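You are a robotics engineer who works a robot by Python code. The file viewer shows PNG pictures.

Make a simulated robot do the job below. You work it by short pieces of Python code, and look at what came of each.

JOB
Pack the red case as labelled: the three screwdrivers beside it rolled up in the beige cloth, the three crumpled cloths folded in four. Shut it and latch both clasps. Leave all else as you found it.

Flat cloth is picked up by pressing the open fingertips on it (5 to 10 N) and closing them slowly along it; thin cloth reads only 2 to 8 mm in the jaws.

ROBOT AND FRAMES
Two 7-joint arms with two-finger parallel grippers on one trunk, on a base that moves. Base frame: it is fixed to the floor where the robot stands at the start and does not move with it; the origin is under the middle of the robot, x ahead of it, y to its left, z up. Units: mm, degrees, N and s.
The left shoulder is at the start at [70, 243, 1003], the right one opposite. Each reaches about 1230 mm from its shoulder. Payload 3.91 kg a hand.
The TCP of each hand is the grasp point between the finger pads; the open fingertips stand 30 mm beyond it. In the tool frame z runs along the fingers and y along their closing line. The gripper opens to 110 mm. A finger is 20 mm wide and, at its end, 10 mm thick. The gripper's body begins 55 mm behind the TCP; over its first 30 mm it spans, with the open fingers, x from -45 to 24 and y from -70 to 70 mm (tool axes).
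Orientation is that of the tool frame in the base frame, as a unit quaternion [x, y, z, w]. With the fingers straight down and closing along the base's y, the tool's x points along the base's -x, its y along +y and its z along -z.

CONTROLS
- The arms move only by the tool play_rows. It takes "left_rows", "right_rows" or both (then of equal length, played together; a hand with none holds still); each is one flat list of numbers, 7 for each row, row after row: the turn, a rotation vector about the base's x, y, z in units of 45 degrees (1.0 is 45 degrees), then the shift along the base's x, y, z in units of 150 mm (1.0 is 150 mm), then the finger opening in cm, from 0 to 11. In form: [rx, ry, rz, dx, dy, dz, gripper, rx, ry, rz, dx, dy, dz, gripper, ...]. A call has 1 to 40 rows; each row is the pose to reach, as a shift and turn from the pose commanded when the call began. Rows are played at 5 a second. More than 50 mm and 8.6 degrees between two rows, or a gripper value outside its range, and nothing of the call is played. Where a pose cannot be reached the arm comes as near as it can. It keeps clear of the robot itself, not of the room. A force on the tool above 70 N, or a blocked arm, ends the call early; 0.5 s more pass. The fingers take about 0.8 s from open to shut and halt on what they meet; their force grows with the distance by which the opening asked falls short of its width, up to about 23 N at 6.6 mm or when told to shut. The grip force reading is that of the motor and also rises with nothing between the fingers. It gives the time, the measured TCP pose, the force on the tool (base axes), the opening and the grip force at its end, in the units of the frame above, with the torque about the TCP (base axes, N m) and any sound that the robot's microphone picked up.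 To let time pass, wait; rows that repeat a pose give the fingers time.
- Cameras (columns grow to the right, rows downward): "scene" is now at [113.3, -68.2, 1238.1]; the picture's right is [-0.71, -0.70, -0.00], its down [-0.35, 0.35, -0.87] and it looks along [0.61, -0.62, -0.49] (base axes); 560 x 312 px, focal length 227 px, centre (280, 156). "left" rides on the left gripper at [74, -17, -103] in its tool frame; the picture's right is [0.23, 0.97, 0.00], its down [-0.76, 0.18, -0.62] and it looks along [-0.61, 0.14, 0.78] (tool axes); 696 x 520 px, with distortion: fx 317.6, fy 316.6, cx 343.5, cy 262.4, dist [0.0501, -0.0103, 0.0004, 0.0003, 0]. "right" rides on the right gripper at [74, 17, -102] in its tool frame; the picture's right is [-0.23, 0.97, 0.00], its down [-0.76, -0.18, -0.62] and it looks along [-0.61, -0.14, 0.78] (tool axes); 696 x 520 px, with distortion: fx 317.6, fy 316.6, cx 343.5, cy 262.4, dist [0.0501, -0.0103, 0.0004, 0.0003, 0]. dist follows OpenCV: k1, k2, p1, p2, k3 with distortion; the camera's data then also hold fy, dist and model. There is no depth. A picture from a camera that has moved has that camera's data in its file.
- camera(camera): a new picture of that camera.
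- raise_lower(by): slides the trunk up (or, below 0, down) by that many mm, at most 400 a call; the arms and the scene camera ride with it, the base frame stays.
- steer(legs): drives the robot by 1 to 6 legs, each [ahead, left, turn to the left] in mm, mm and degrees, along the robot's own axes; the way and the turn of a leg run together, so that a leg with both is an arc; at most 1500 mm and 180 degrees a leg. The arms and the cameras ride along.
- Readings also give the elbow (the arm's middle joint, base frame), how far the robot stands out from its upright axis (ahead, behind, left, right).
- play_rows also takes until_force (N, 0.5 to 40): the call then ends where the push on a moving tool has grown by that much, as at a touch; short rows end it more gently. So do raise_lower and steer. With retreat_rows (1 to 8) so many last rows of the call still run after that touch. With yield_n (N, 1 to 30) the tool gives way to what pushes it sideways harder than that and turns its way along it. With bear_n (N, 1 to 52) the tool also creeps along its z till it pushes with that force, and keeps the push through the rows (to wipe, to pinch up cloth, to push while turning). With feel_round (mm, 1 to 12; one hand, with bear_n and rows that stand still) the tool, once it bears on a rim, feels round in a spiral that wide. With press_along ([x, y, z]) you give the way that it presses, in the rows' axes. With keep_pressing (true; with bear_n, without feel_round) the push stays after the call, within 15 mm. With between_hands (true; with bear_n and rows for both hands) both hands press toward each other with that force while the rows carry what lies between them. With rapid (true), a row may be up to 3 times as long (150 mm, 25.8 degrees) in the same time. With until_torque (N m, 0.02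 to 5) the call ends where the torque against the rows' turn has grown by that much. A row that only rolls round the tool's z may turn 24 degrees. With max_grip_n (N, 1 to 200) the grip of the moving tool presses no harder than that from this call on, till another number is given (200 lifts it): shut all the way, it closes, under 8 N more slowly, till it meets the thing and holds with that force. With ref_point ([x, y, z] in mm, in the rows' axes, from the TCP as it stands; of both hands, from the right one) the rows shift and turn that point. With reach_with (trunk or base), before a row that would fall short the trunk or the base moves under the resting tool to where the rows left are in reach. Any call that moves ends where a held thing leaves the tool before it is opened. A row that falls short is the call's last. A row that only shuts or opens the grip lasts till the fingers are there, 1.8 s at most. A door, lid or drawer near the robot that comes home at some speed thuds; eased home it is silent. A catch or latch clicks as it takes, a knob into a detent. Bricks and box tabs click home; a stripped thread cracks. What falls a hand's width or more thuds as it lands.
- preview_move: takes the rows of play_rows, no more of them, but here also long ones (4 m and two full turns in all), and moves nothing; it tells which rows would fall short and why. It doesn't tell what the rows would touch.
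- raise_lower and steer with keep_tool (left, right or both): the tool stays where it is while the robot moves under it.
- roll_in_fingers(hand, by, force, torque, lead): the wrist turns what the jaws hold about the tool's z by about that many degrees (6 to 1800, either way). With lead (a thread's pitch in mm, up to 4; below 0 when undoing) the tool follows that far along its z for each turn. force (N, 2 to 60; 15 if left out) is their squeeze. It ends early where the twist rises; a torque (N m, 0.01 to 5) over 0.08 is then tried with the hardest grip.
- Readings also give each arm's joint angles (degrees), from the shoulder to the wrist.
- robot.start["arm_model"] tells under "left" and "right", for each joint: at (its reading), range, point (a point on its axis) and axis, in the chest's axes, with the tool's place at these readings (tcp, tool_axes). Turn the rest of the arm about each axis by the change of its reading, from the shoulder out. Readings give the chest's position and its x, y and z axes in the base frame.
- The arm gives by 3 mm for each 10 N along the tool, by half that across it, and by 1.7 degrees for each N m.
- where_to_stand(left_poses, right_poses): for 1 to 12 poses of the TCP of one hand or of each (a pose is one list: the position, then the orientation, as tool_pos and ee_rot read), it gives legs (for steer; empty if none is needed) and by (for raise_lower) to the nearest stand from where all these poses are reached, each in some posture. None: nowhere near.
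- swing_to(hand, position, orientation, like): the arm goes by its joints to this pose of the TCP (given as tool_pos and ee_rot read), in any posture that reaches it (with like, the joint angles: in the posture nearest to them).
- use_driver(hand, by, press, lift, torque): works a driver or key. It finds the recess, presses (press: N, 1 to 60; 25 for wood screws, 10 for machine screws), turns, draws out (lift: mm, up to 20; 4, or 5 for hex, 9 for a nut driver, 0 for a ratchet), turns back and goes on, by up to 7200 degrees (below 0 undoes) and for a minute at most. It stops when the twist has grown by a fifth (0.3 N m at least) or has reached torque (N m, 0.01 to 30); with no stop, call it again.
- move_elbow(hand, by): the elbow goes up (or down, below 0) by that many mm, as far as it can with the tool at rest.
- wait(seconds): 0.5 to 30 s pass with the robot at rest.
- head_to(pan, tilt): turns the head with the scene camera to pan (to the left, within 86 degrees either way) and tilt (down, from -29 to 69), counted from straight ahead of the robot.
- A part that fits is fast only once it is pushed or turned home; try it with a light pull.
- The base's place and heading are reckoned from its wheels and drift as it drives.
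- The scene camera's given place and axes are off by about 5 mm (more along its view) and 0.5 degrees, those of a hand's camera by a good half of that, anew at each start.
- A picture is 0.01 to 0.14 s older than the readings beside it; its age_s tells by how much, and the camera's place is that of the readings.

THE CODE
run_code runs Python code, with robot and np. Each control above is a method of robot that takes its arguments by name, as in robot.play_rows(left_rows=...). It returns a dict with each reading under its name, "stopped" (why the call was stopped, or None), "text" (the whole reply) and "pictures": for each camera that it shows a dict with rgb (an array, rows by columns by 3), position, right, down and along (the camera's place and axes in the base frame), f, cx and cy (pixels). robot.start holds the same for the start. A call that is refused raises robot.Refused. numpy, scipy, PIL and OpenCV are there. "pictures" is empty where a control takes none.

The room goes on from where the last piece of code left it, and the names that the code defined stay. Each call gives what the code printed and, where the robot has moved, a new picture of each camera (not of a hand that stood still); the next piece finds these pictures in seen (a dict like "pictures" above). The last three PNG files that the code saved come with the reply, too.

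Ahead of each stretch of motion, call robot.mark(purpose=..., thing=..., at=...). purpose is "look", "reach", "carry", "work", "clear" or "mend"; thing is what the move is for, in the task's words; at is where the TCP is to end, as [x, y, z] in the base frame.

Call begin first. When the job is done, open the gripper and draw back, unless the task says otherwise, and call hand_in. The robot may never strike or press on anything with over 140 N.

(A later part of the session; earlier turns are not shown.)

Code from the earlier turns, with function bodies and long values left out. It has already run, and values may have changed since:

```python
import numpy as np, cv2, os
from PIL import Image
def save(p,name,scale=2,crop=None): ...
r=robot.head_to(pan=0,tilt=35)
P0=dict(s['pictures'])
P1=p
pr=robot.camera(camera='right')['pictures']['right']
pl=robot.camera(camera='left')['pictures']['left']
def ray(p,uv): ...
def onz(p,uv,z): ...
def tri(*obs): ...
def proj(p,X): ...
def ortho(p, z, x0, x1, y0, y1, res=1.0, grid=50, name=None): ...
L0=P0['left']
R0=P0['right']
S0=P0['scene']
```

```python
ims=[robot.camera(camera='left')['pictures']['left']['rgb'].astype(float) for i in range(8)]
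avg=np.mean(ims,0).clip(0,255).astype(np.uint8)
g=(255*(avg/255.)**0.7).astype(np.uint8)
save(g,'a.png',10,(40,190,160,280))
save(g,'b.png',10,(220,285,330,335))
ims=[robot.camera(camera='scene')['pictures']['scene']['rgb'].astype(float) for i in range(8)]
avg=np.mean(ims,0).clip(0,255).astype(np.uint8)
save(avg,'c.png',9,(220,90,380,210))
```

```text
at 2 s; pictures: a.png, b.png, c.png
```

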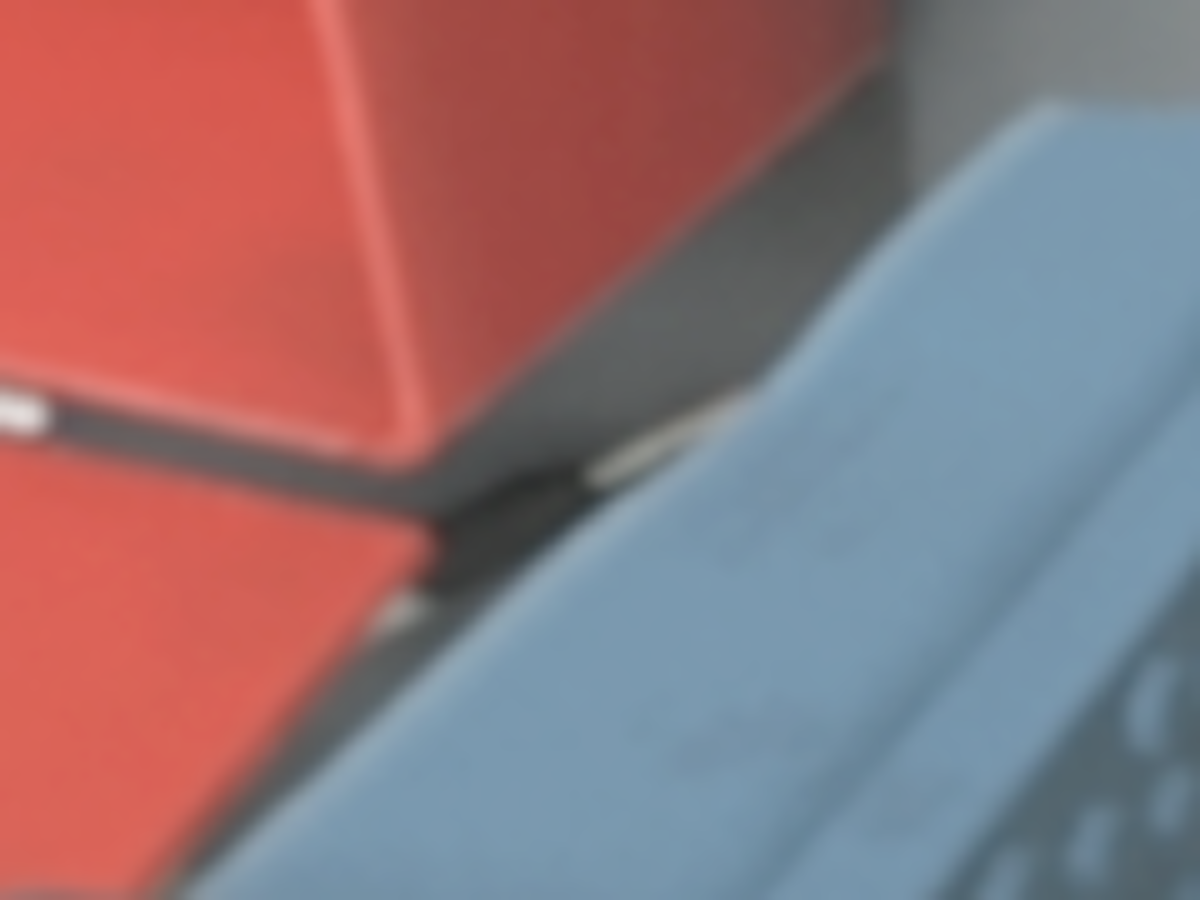

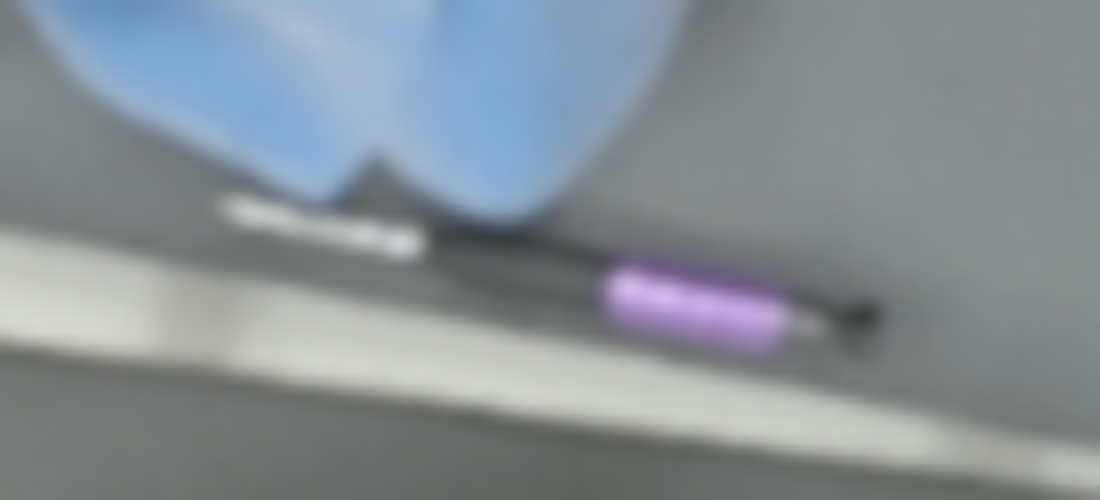

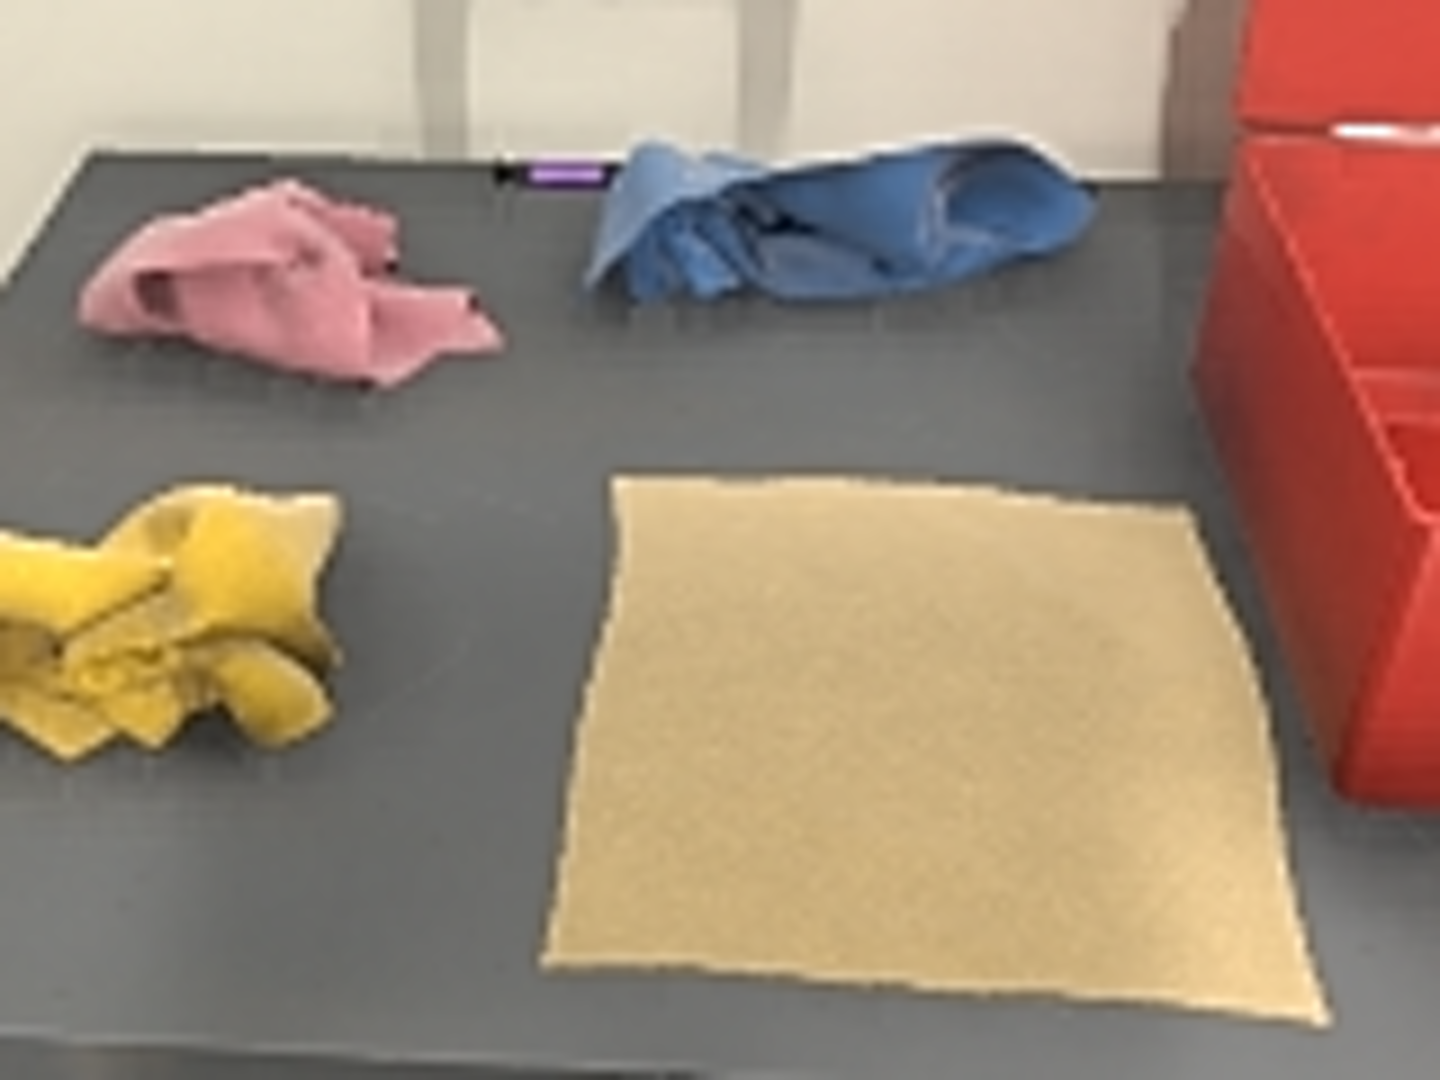

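```python
def T(name,*o): print(name,tri(*o))
T('rim FL',(P1,(1134/3,443/3)),(S0,(567/3,514/3)))
T('rim FR',(P1,(1545/3,461/3)),(S0,(849/3,410/3)),(R0,(350+365/4,120+400/4)))
T('rim BL',(P1,(1075/3,316/3)),(S0,(473/3,409/3)),(L0,(81,235)))
T('bot FR',(P1,(1480/3,557/3)),(R0,(350+298/4,120+258/4)))
T('bot BL',(P1,(1058/3,395/3)),(L0,(129,195)))
T('div L',(P1,(1122/3,410/3)),(L0,(41,58)),(R0,(350+1335/4,120+487/4)))
T('div R',(P1,(1460/3,424/3)),(R0,(350+358/4,120+580/4)))
T('claspL tip right',(P1,(1236/3,507/3)),(R0,(350+1275/4,120+45/4)))
for n,uv in dict(lidTL=(1113,38),lidTR=(1457,39),lidBL=(1075,311),lidBR=(1368,319),tabL=(1248,10),tabR=(1330,10)).items():
    uv=np.array(uv)/3
    o,d=ray(P1,uv)
    # intersect with vertical side planes of the case
    print(n,o,d.round(3), [ (o+d*(y-o[1])/d[1]).round(0) for y in ((-250,-255,-260) if n.endswith('L') and 'lid' in n else (-540,-550,-560) if 'lid' in n else (-380,))])
print(P1['position'],S0['position'])
# finger tips of left hand
print(proj(P1,[[638.8,-12.1+60,1106.3],[638.8,-12.1-60,1106.3]])*3)
print(proj(S0,[[412,-613.3+60,1116.5],[412,-613.3-60,1116.5],[639,-72,1106.6]])*3)
print(proj(L0,[[629,-12+55,1106.6],[649,-12+55,1106.6],[629,-12-55,1106.6],[649,-12-55,1106.6]])*2)
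```

```text
rim FL (array([ 615.5, -246.4,  921.5]), [0.1, 0.1])
rim FR (array([ 554., -528.,  941.]), [4.0, 4.8, 8.6])
rim BL (array([ 810.9, -249.5,  954.5]), [3.5, 0.4, 3.1])
bot FR (array([ 551.8, -529.7,  845.2]), [5.3, 5.3])
bot BL (array([ 812.5, -249.6,  860.2]), [3.7, 3.7])
div L (array([ 654.8, -252.4,  928.4]), [4.4, 4.2, 4.4])
div R (array([ 631.7, -531. ,  923.7]), [5.4, 5.4])
claspL tip right (array([ 524.4, -296.3,  911.3]), [11.7, 11.7])
lidTL [ 138.2   -1.8 1229.5] [ 0.946 -0.321 -0.045] [array([ 869., -250., 1195.]), array([ 884., -255., 1194.]), array([ 898., -260., 1194.])]
lidTR [ 138.2   -1.8 1229.5] [ 0.793 -0.608 -0.039] [array([ 839., -540., 1195.]), array([ 852., -550., 1195.]), array([ 865., -560., 1194.])]
lidBL [ 138.2   -1.8 1229.5] [ 0.879 -0.318 -0.355] [array([ 824., -250.,  953.]), array([ 837., -255.,  948.]), array([ 851., -260.,  942.])]
lidBR [ 138.2   -1.8 1229.5] [ 0.736 -0.603 -0.307] [array([ 795., -540.,  956.]), array([ 807., -550.,  950.]), array([ 819., -560.,  945.])]
tabL [ 138.2   -1.8 1229.5] [ 0.895 -0.445 -0.017] [array([ 898., -380., 1215.])]
tabR [ 138.2   -1.8 1229.5] [ 0.858 -0.513 -0.016] [array([ 771., -380., 1218.])]
[ 138.2   -1.8 1229.5] [ 113.3  -68.2 1238.1]
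[[769.19983542 205.2857    ]
 [939.37022594 205.00031497]]
[[1004.05425846  256.32522921]
 [1078.02783777  235.00522696]
 [ 193.0584414   347.27222915]]
[[923.2412528  437.11129586]
 [887.67375072 502.63821191]
 [448.99071398 335.73739816]
 [449.42387357 416.74045752]]
at 2 s; pictures: none, as the robot has not moved
```

```python
from scipy.spatial.transform import Rotation as Rot, Slerp
ST={}; CMD={}; GR={'left':11.0,'right':11.0}
LOG=[]
def upd(r,resync=()):
    for k,v in r.items():
        if k not in('pictures','text'): ST[k]=v
    for h in resync:
        CMD[h]=(np.array(r[h+'_tool_pos'],float),Rot.from_quat(r[h+'_ee_rot']))
upd(r,('left','right'))
def pos(h): return np.array(ST[h+'_tool_pos'],float)
def rot(h): return Rot.from_quat(ST[h+'_ee_rot'])
DOWN=Rot.from_quat([0,1,0,0])
def Rz(a): return Rot.from_euler('z',a,degrees=True)
def Rx(a): return Rot.from_euler('x',a,degrees=True)
def Ry(a): return Rot.from_euler('y',a,degrees=True)
def ori(yaw=0,lean=0,toward=0):
    """fingers down, turned by yaw; then the fingers lean by `lean` so that the tips point toward azimuth `toward`"""
    a=np.radians(toward); ax=np.array([np.sin(a),-np.cos(a),0])
    return Rot.from_rotvec(ax*np.radians(lean))*Rz(yaw)*DOWN
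def seg(h,wps,step=45,astep=8.0,start=None):
    """wps: list of (pos,rot,grip[,nrows]) -> list of poses"""
    p0,r0=CMD[h] if start is None else start[:2]; g0=GR[h] if start is None else start[2]
    out=[]
    for w in wps:
        p1=p0 if w[0] is None else np.array(w[0],float); r1=r0 if w[1] is None else w[1]; g1=g0 if (len(w)<3 or w[2] is None) else w[2]
        dv=(r1*r0.inv()).as_rotvec()
        n=max(1,int(np.ceil(np.linalg.norm(p1-p0)/step)),int(np.ceil(np.degrees(np.linalg.norm(dv))/astep)))
        if len(w)>3: n=max(n,w[3])
        for i in range(1,n+1):
            t=i/n
            out.append((p0+(p1-p0)*t,Rot.from_rotvec(dv*t)*r0,g0+(g1-g0)*t))
        p0,r0,g0=p1,r1,g1
    return out
def torows(h,poses):
    p0,r0=CMD[h]; rows=[]; prev=np.zeros(3)
    for p,r_,g in poses:
        v=(r_*r0.inv()).as_rotvec(); n=np.linalg.norm(v)
        if n>1e-6:
            alt=v*(1-2*np.pi/n)
            if np.linalg.norm(alt-prev)<np.linalg.norm(v-prev): v=alt
        prev=v
        rows+=list(np.degrees(v)/45)+list((p-p0)/150)+[float(np.clip(g,0,11))]
    return [float(x) for x in rows]
def brief(r,hs=('left','right')):
    print('t',r.get('time'),'stopped:',r.get('stopped'))
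    for h in hs:
        print(' ',h,r[h+'_tool_pos'],'F',r[h+'_wrist_force'],'w',r[h+'_grip_width'],'gf',r[h+'_finger_force'],'q',r[h+'_joint angles'],'elb',r[h+'_elbow'])
    known=('time:','left_','right_','trunk travel','robot x','stands out','chest ','head pan')
    for l in r['text'].split('\n'):
        if l.strip() and not l.startswith(known): print('  >',l)
def pad(a,b):
    n=max(len(a),len(b)); return a+[a[-1]]*(n-len(a)),b+[b[-1]]*(n-len(b))
def play(left=None,right=None,quiet=False,**kw):
    if left and right: left,right=pad(left,right)
    n=len(left or right)
    for i in range(0,n,40):
        a={}
        if left: a['left_rows']=torows('left',left[i:i+40])
        if right: a['right_rows']=torows('right',right[i:i+40])
        r=robot.play_rows(**a,**kw)
        upd(r)
        hs=[h for h,v in(('left',left),('right',right)) if v]
        for h in hs:
            v=(left if h=='left' else right)[i:i+40][-1]
            GR[h]=v[2]
            if r['stopped'] or 'bear_n' in kw or 'yield_n' in kw or np.linalg.norm(pos(h)-v[0])>4: upd(r,(h,))
            else: CMD[h]=(v[0].copy(),v[1])
        if not quiet or r['stopped']: brief(r,hs)
        if r['stopped']: break
    return r
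def prev(left=None,right=None):
    if left and right: left,right=pad(left,right)
    a={}
    if left: a['left_rows']=torows('left',left[:40])
    if right: a['right_rows']=torows('right',right[:40])
    r=robot.preview_move(**a); print(r['text']); return r
PICS=[]
def snap(c,n=1):
    p=robot.camera(camera=c)['pictures'][c]
    if n>1:
        p['rgb']=np.mean([p['rgb'].astype(float)]+[robot.camera(camera=c)['pictures'][c]['rgb'].astype(float) for i in range(n-1)],0).round().astype(np.uint8)
    p['cam']=c
    if c!='scene': p['tp']=pos(c); p['tr']=rot(c); p['w']=ST[c+'_grip_width']
    else: p['tools']={h:(pos(h),rot(h),ST[h+'_grip_width']) for h in('left','right')}
    PICS.append(p); return p
w=seg('left',[([880,-120,1050],ori(-90,0),11)])
prev(left=w)
w=seg('left',[([880,-120,1050],ori(-60,15,-60),11)])
prev(left=w)
```

```text
left hand would fall short: row 9, 10, 11, 12 (row 9: joint 6, 7 at its end (1 is at the shoulder); short by 20.0 mm and 6.0 degrees; another posture of the arm reaches the last pose; with reach_with the robot looks for a place from which the rows are in reach)
left hand would fall short: row 8 (row 8: joint 7 at its end (1 is at the shoulder); short by 19.0 mm and 4.0 degrees; another posture of the arm reaches the last pose; with reach_with the robot looks for a place from which the rows are in reach)
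at 2 s; pictures: scene
```

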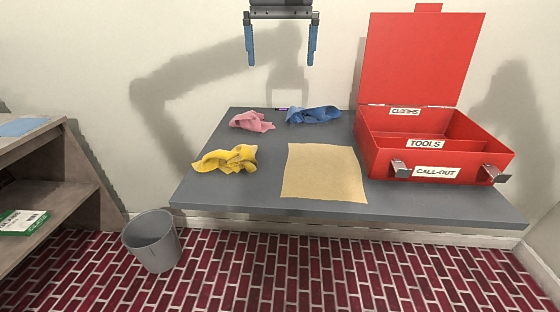

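```python
AM=robot.start['arm_model']
def fkc(h,q,pts=False):
    m=AM[h]; R=np.eye(3); t=np.zeros(3); P=[];A=[]
    for i in range(7):
        a=np.array(m['axis'][i]);a=a/np.linalg.norm(a);p=np.array(m['point'][i])
        P.append(R@p+t);A.append(R@a)
        Ri=Rot.from_rotvec(a*np.radians(q[i]-m['at'][i])).as_matrix()
        t=R@(p-Ri@p)+t;R=R@Ri
    T=np.array(m['tool_axes']).T
    return R@np.array(m['tcp'])+t,R@T,np.array(P),np.array(A)
def chest(dz=0,dxy=(0,0)):
    return np.array(ST['chest position'])+[dxy[0],dxy[1],dz],np.array(ST['chest axes']).T
def fk(h,q,ch=None):
    c,C=ch or chest(); p,R,P,A=fkc(h,q); return C@p+c,C@R,P@C.T+c,A@C.T
def ik(h,p,r_,q0,ch=None,it=80,center=0.0):
    q=np.array(q0,float);rg=np.array(AM[h]['range']);Rt=r_.as_matrix();mid=rg.mean(1);half=(rg[:,1]-rg[:,0])/2
    for k in range(it):
        x,R,P,A=fk(h,q,ch)
        e=np.r_[(np.array(p)-x)/300,Rot.from_matrix(Rt@R.T).as_rotvec()]
        if np.linalg.norm(e)<1e-3 and (center==0 or k>it-10): break
        J=np.vstack([np.cross(A,x-P).T/300,A.T])
        Ji=J.T@np.linalg.inv(J@J.T+1e-3*np.eye(6))
        dq=Ji@e
        if center and k<it-10:
            u=(q-mid)/half; dq+=(np.eye(7)-np.linalg.pinv(J)@J)@(-center*u**5)
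        dq*=min(1,0.3/max(1e-9,np.abs(dq).max()))
        q=np.clip(q+np.degrees(dq),rg[:,0]+1,rg[:,1]-1)
    x,R,P,A=fk(h,q,ch)
    err=np.linalg.norm(np.array(p)-x)+5*np.degrees(Rot.from_matrix(Rt@R.T).magnitude())
    return q,err,P
print(fk('left',ST['left_joint angles'])[0],pos('left'))
for dz in (0,150,300):
  print('dz',dz)
  for h,p,o in [('left',[880,-120,1050],ori(-90)),('left',[930,-300,870],ori(-90,25,-90)),('left',[600,-120,870],ori(-90)),('left',[600,100,870],ori(0)),('left',[600,100,870],ori(-90)),('right',[600,-100,870],ori(0)),('right',[600,-100,870],ori(90)),('right',[720,-400,900],ori(0)),('right',[920,-500,870],ori(90,25,90))]:
    q0=np.array(ST[h+'_joint angles'])
    for fl in (0,1):
        qq=q0.copy()
        if fl: qq[4]-=180*np.sign(qq[4]);qq[5]*=-1;qq[6]-=180*np.sign(qq[6])
        q,e,P=ik(h,p,o,qq,chest(dz),center=0.3)
        print(h,p,fl,q.round(0),round(e,1),P[3].round(0))
```

```text
[ 641.55099322  -10.04739166 1134.04179828] [ 638.8  -12.1 1136.3]
dz 0
left [880, -120, 1050] 0 [ 100.    7.  -79.   65.  -86.  105. -171.] 199.6 [ 601.  274. 1106.]
left [880, -120, 1050] 1 [109.   8. -94.  65. 108. -96. -33.] 0.0 [ 583.  277. 1174.]
left [930, -300, 870] 0 [  86.   -6.  -75.   49.  -88.   79. -171.] 231.2 [604. 154. 974.]
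left [930, -300, 870] 1 [ 87.  -5. -77.  49.  94. -78. -37.] 0.0 [604. 155. 980.]
left [600, -120, 870] 0 [  96.   19.  -90.  112.  -84.   90. -171.] 28.8 [ 591.  380. 1058.]
left [600, -120, 870] 1 [103.  18. -97. 112. 100. -83.   2.] 0.0 [ 583.  377. 1113.]
left [600, 100, 870] 0 [ 104.   43.  -99.  124.  -81.   85. -100.] 0.0 [ 480.  584. 1099.]
left [600, 100, 870] 1 [102.  43. -97. 124.  98. -86.  80.] 0.0 [ 481.  585. 1089.]
left [600, 100, 870] 0 [  91.   43.  -85.  124.  -86.   95. -171.] 88.0 [ 489.  586. 1017.]
left [600, 100, 870] 1 [102.  43. -97. 124.  98. -86. -10.] 0.0 [ 481.  585. 1088.]
right [600, -100, 870] 0 [-52. 145.  54. 124. 110. -64.  75.] 0.0 [ 447. -530. 1265.]
right [600, -100, 870] 1 [ -52.  145.   53.  124.  -70.   64. -105.] 0.0 [ 445. -527. 1271.]
right [600, -100, 870] 0 [-52. 145.  54. 124. 110. -64. -15.] 0.0 [ 447. -531. 1265.]
right [600, -100, 870] 1 [ -65.  138.   72.  125.  -78.   78. -171.] 130.7 [ 461. -577. 1173.]
right [720, -400, 900] 0 [-41. 128.  34. 108. 114. -70.  37.] 0.0 [ 320. -658. 1244.]
right [720, -400, 900] 1 [ -41.  127.   35.  108.  -67.   71. -143.] 0.0 [ 320. -661. 1240.]
right [920, -500, 870] 0 [-65. 133.  47.  65. 141. -74. -88.] 2.2 [ 431. -621. 1143.]
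right [920, -500, 870] 1 [ -65.  121.   91.   71.  -53.   89. -171.] 726.9 [ 352. -686. 1135.]
dz 150
left [880, -120, 1050] 0 [  94.   10.  -87.   71.  -88.   95. -171.] 189.3 [ 608.  297. 1193.]
left [880, -120, 1050] 1 [ 99.  10. -94.  71.  99. -90. -29.] 0.0 [ 603.  297. 1233.]
left [930, -300, 870] 0 [  79.   -6.  -81.   47.  -89.   70. -171.] 248.4 [ 595.  153. 1054.]
left [930, -300, 870] 1 [ 77.  -6. -77.  47.  87. -72. -41.] 0.0 [ 592.  149. 1040.]
left [600, -120, 870] 0 [  94.   17. -105.  111.  -91.   76. -171.] 24.8 [ 597.  365. 1182.]
left [600, -120, 870] 1 [  89.   18. -100.  111.   86.  -81.    4.] 0.0 [ 596.  374. 1139.]
left [600, 100, 870] 0 [  89.   43. -100.  124.  -97.   81.  -98.] 0.0 [ 492.  582. 1139.]
left [600, 100, 870] 1 [ 86.  43. -97. 124.  82. -84.  81.] 0.0 [ 489.  584. 1121.]
left [600, 100, 870] 0 [  99.   41. -111.  124.  -93.   73. -171.] 83.0 [ 500.  568. 1206.]
left [600, 100, 870] 1 [ 86.  43. -97. 124.  82. -83.  -9.] 0.0 [ 490.  584. 1122.]
right [600, -100, 870] 0 [-65. 146.  50. 124.  94. -57.  82.] 13.8 [ 501. -521. 1327.]
right [600, -100, 870] 1 [-65. 146.  50. 124. -86.  57. -98.] 13.8 [ 501. -521. 1327.]
right [600, -100, 870] 0 [-65. 146.  50. 124.  94. -57.  -8.] 13.8 [ 501. -521. 1327.]
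right [600, -100, 870] 1 [ -65.  146.   51.  124.  -86.   59. -171.] 99.9 [ 501. -521. 1328.]
right [720, -400, 900] 0 [-51. 130.  29. 108. 107. -56.  40.] 0.0 [ 373. -643. 1357.]
right [720, -400, 900] 1 [ -51.  130.   29.  108.  -73.   57. -140.] 0.0 [ 373. -644. 1356.]
right [920, -500, 870] 0 [-65. 138.  33.  65. 154. -62. -99.] 98.1 [ 458. -591. 1299.]
right [920, -500, 870] 1 [ -65.  119.   83.   74.  -47.   81. -171.] 836.4 [ 337. -699. 1272.]
dz 300
left [880, -120, 1050] 0 [  89.   10.  -95.   71.  -89.   84. -171.] 188.4 [ 609.  298. 1288.]
left [880, -120, 1050] 1 [ 88.  10. -93.  71.  89. -86. -29.] 0.0 [ 609.  299. 1279.]
left [930, -300, 870] 0 [  71.  -10.  -84.   37.  -90.   63. -171.] 289.8 [ 570.  116. 1136.]
left [930, -300, 870] 1 [ 68. -10. -75.  37.  81. -66. -49.] 0.0 [ 561.  111. 1115.]
left [600, -120, 870] 0 [  90.   12. -118.  106.  -98.   64. -171.] 18.0 [ 605.  326. 1286.]
left [600, -120, 870] 1 [ 74.  18. -99. 106.  71. -81.   1.] 0.0 [ 574.  372. 1149.]
left [600, 100, 870] 0 [  74.   41. -101.  118. -111.   78. -100.] 0.0 [ 483.  572. 1180.]
left [600, 100, 870] 1 [ 69.  42. -94. 118.  67. -82.  78.] 0.0 [ 468.  575. 1145.]
left [600, 100, 870] 0 [ 102.   29. -134.  118. -100.   52. -171.] 55.5 [ 549.  485. 1376.]
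left [600, 100, 870] 1 [ 69.  42. -94. 118.  67. -81. -11.] 0.0 [ 469.  575. 1148.]
right [600, -100, 870] 0 [-65. 146.  40. 120.  82. -45.  90.] 182.2 [ 500. -525. 1472.]
right [600, -100, 870] 1 [-65. 146.  40. 120. -98.  45. -90.] 182.2 [ 500. -525. 1472.]
right [600, -100, 870] 0 [-65. 146.  40. 120.  82. -45.   0.] 182.1 [ 500. -525. 1472.]
right [600, -100, 870] 1 [ -65.  146.   38.  119.  -97.   43. -171.] 214.6 [ 500. -526. 1471.]
right [720, -400, 900] 0 [-64. 136.  25. 104. 103. -43.  43.] 0.0 [ 442. -608. 1450.]
right [720, -400, 900] 1 [ -63.  136.   25.  104.  -77.   43. -137.] 0.0 [ 442. -608. 1451.]
right [920, -500, 870] 0 [ 59.  46. -61.  57.  95. -81. -87.] 0.0 [ 425. -606. 1114.]
right [920, -500, 870] 1 [  57.   45.  -56.   57.  -89.   83. -171.] 477.2 [ 423. -601. 1100.]
at 2 s; pictures: none, as the robot has not moved
```

```python
q0=np.array(ST['left_joint angles']);ch=chest(120)
qq=q0.copy();qq[4]+=180;qq[5]*=-1;qq[6]+=180
tp=[800,-60,1170];to=ori(-70)
q1,e,P=ik('left',tp,to,qq,ch,center=0.3);print(q1.round(0),e)
for t in np.linspace(0,1,11):
    x,R,P,A=fk('left',q0+(q1-q0)*t,ch);print(round(t,1),x.round(0),R[:,2].round(2),P[5].round(0),P[3].round(0))
# predicted view
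def campose(h,p,r_):
    R=r_.as_matrix()
    if h=='left': o,a,b,c=[74,-17,-103],[0.227,0.974,0],[-0.762,0.1775,-0.623],[-0.607,0.1415,0.782]
    else: o,a,b,c=[74,17,-102],[-0.227,0.974,0],[-0.762,-0.1775,-0.623],[-0.607,-0.1415,0.782]
    d={k:L0[k] for k in('f','fy','cx','cy','dist')}
    d.update(position=np.array(p)+R@o,right=R@a,down=R@b,along=R@c);return d
for tp,to in [([800,-60,1170],ori(-70)),([890,-130,1080],ori(-90)),([890,-150,1060],ori(-90,20,-90))]:
    c=campose('left',tp,to);print(c['position'].round(0),proj(c,[[900,-300,850],[900,-400,850],[900,-520,850],[980,-300,850],[1008,-50,850]]).round(0).tolist())
```

```text
[112.  18. -95.  84. 110. -94.  -5.] 6.030911931857358e-13
0.0 [ 642.  -10. 1254.] [-0.  0. -1.] [ 642.  -10. 1444.] [ 498.  464. 1372.]
0.1 [ 618.  -89. 1267.] [-0.22 -0.38 -0.9 ] [ 659.  -16. 1438.] [ 505.  455. 1367.]
0.2 [ 614. -156. 1312.] [-0.33 -0.71 -0.63] [ 676.  -21. 1431.] [ 512.  447. 1362.]
0.3 [ 643. -202. 1369.] [-0.26 -0.92 -0.29] [ 692.  -26. 1424.] [ 518.  438. 1357.]
0.4 [ 704. -221. 1414.] [-0.02 -1.   -0.01] [ 709.  -32. 1416.] [ 525.  429. 1351.]
0.5 [ 783. -217. 1426.] [ 0.3  -0.95  0.09] [ 725.  -37. 1408.] [ 531.  421. 1345.]
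0.6 [ 855. -193. 1397.] [ 0.6  -0.8  -0.01] [ 741.  -42. 1399.] [ 537.  412. 1339.]
0.7 [ 899. -159. 1336.] [ 0.75 -0.6  -0.29] [ 756.  -46. 1390.] [ 543.  403. 1333.]
0.8 [ 901. -123. 1262.] [ 0.68 -0.38 -0.62] [ 771.  -51. 1380.] [ 549.  394. 1327.]
0.9 [ 862.  -90. 1200.] [ 0.4  -0.18 -0.9 ] [ 786.  -56. 1370.] [ 554.  385. 1320.]
1.0 [ 800.  -60. 1170.] [ 0.  0. -1.] [ 800.  -60. 1360.] [ 559.  376. 1314.]
[ 759.    4. 1273.] [[315.0, 260.0], [288.0, 295.0], [261.0, 331.0], [354.0, 279.0], [473.0, 175.0]]
[ 873.  -56. 1183.] [[321.0, 250.0], [309.0, 302.0], [297.0, 350.0], [380.0, 261.0], [501.0, 40.0]]
[ 873.  -45. 1131.] [[338.0, 171.0], [324.0, 224.0], [313.0, 266.0], [404.0, 186.0], [643.0, -152.0]]
at 2 s; pictures: none, as the robot has not moved
```

```python
robot.mark(purpose="reach",thing="the screwdrivers behind the case",at=[870,-130,1080])
r=robot.raise_lower(by=120);upd(r,('left','right'));brief(r)
r=robot.swing_to(hand='left',position=[800,-60,1170],orientation=list(ori(-70).as_quat()),like=[float(v) for v in q1]);upd(r,('left','right'));brief(r)
La=snap('left');Sa=snap('scene',4)
r=play(left=seg('left',[([870,-130,1080],ori(-80),9)]))
Lb=snap('left',4);Sb=snap('scene',4)
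save(Lb,'a.png',2);save(La,'b.png',2)
```

```text
t 3.5 stopped: None
  left [639.7, -12.1, 1256.1] F [-0.3, -0.6, -0.2] w 109.9 gf 0.1 q [120.2, 28.0, -91.2, 103.4, -60.9, 96.4, -103.2] elb [498.0, 463.0, 1372.0]
  right [412.5, -613.7, 1266.1] F [0.2, -0.1, 0.1] w 109.9 gf 0.0 q [35.2, 125.0, -17.8, 117.3, 125.3, -95.2, 12.8] elb [-74.0, -692.0, 1389.0]
t 10.8 stopped: None
  left [799.9, -60.3, 1170.1] F [-0.3, -0.2, -0.1] w 109.9 gf 0.0 q [109.4, 18.4, -92.2, 83.4, 107.9, -96.1, -4.3] elb [565.0, 378.0, 1295.0]
  right [412.1, -613.6, 1266.7] F [0.1, -0.1, 0.0] w 109.9 gf 0.1 q [35.2, 125.1, -17.7, 117.3, 125.4, -95.3, 12.8] elb [-75.0, -691.0, 1389.0]
t 11.8 stopped: None
  left [870.1, -129.6, 1079.3] F [-0.4, -0.6, 0.0] w 90.1 gf 0.1 q [102.9, 9.0, -94.5, 70.0, 103.2, -92.1, -19.4] elb [597.0, 291.0, 1241.0]
  > left joints allow a turn about the tool's z of: [150.0, -210.0]
at 12 s; pictures: scene, right, left, a.png, b.png
```

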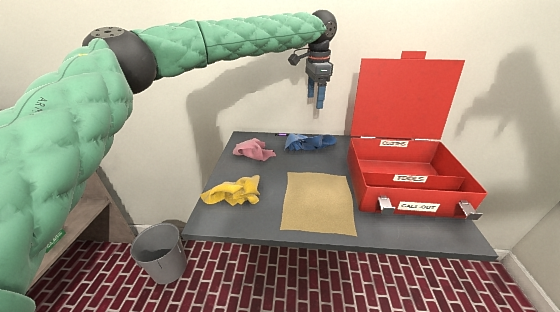

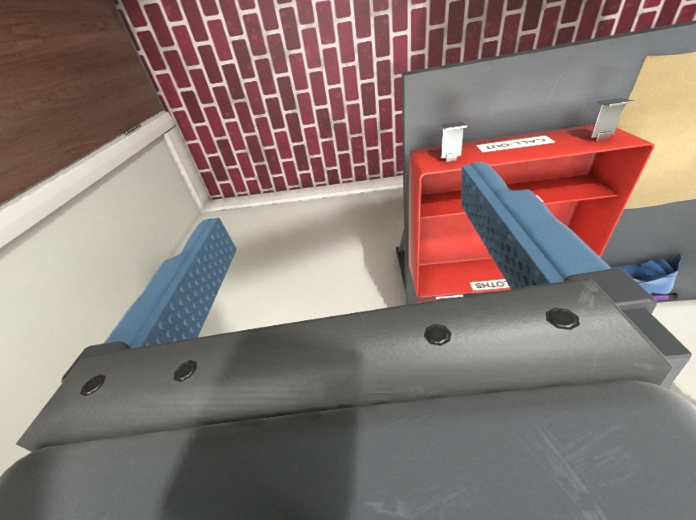

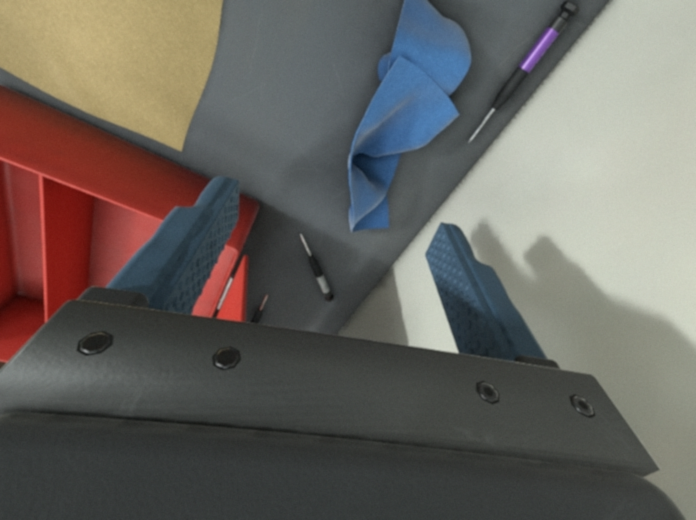

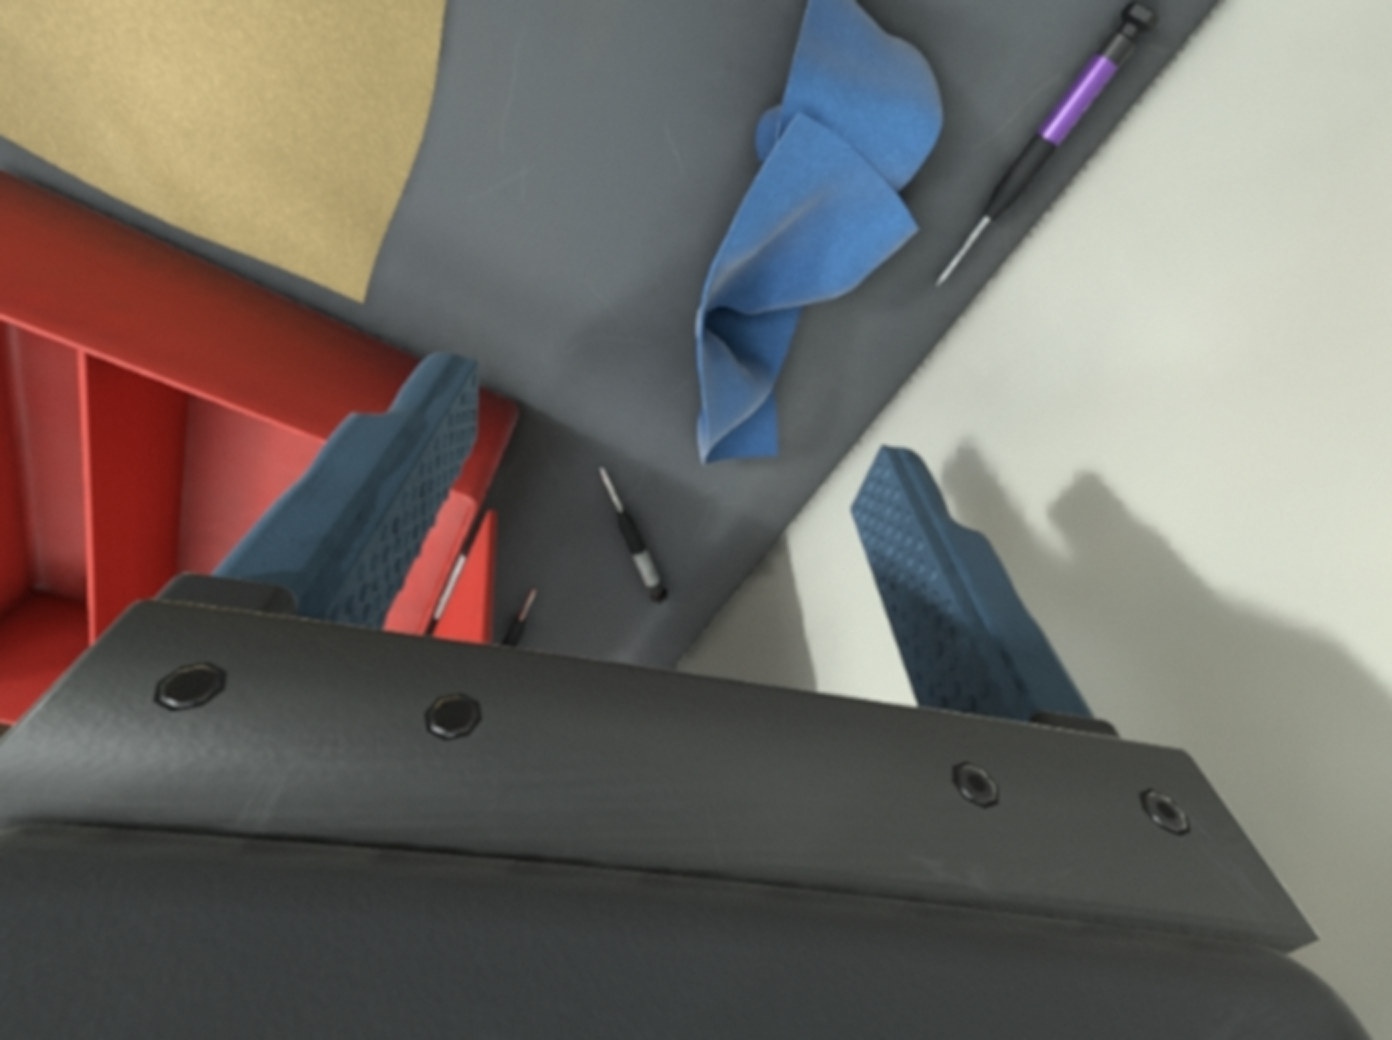

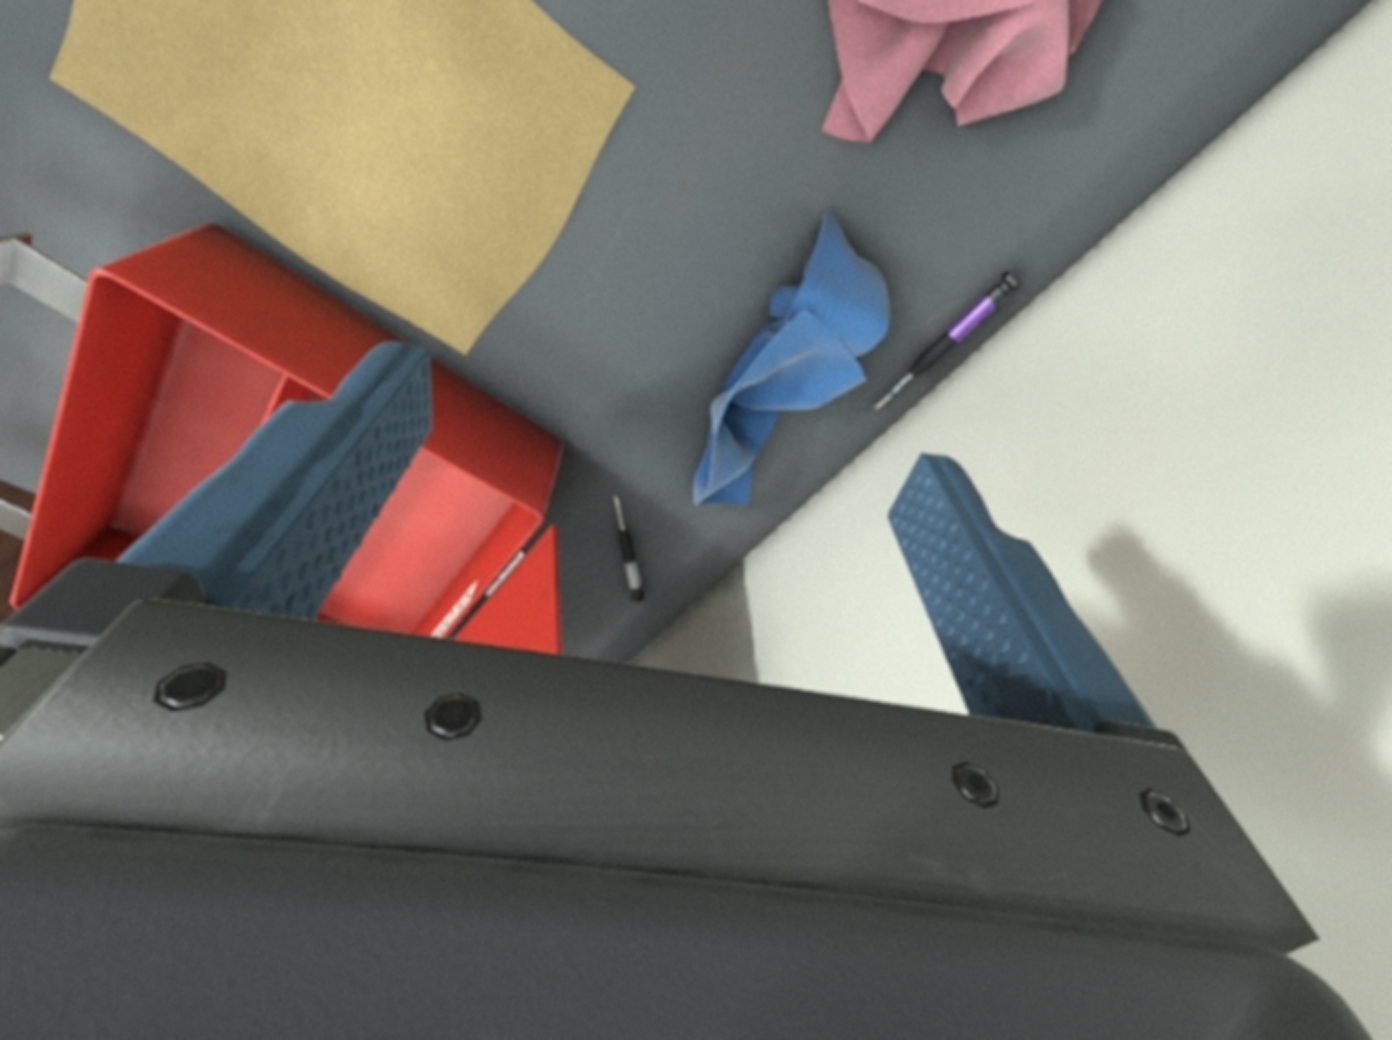

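```python
Rb=snap('right',4)
save(Rb,'a.png',4,(390,30,696,320))
save(Sb,'b.png',4,(170,30,510,270))
save(Lb,'c.png',6,(220,190,400,340))
```

```text
at 12 s; pictures: a.png, b.png, c.png
```

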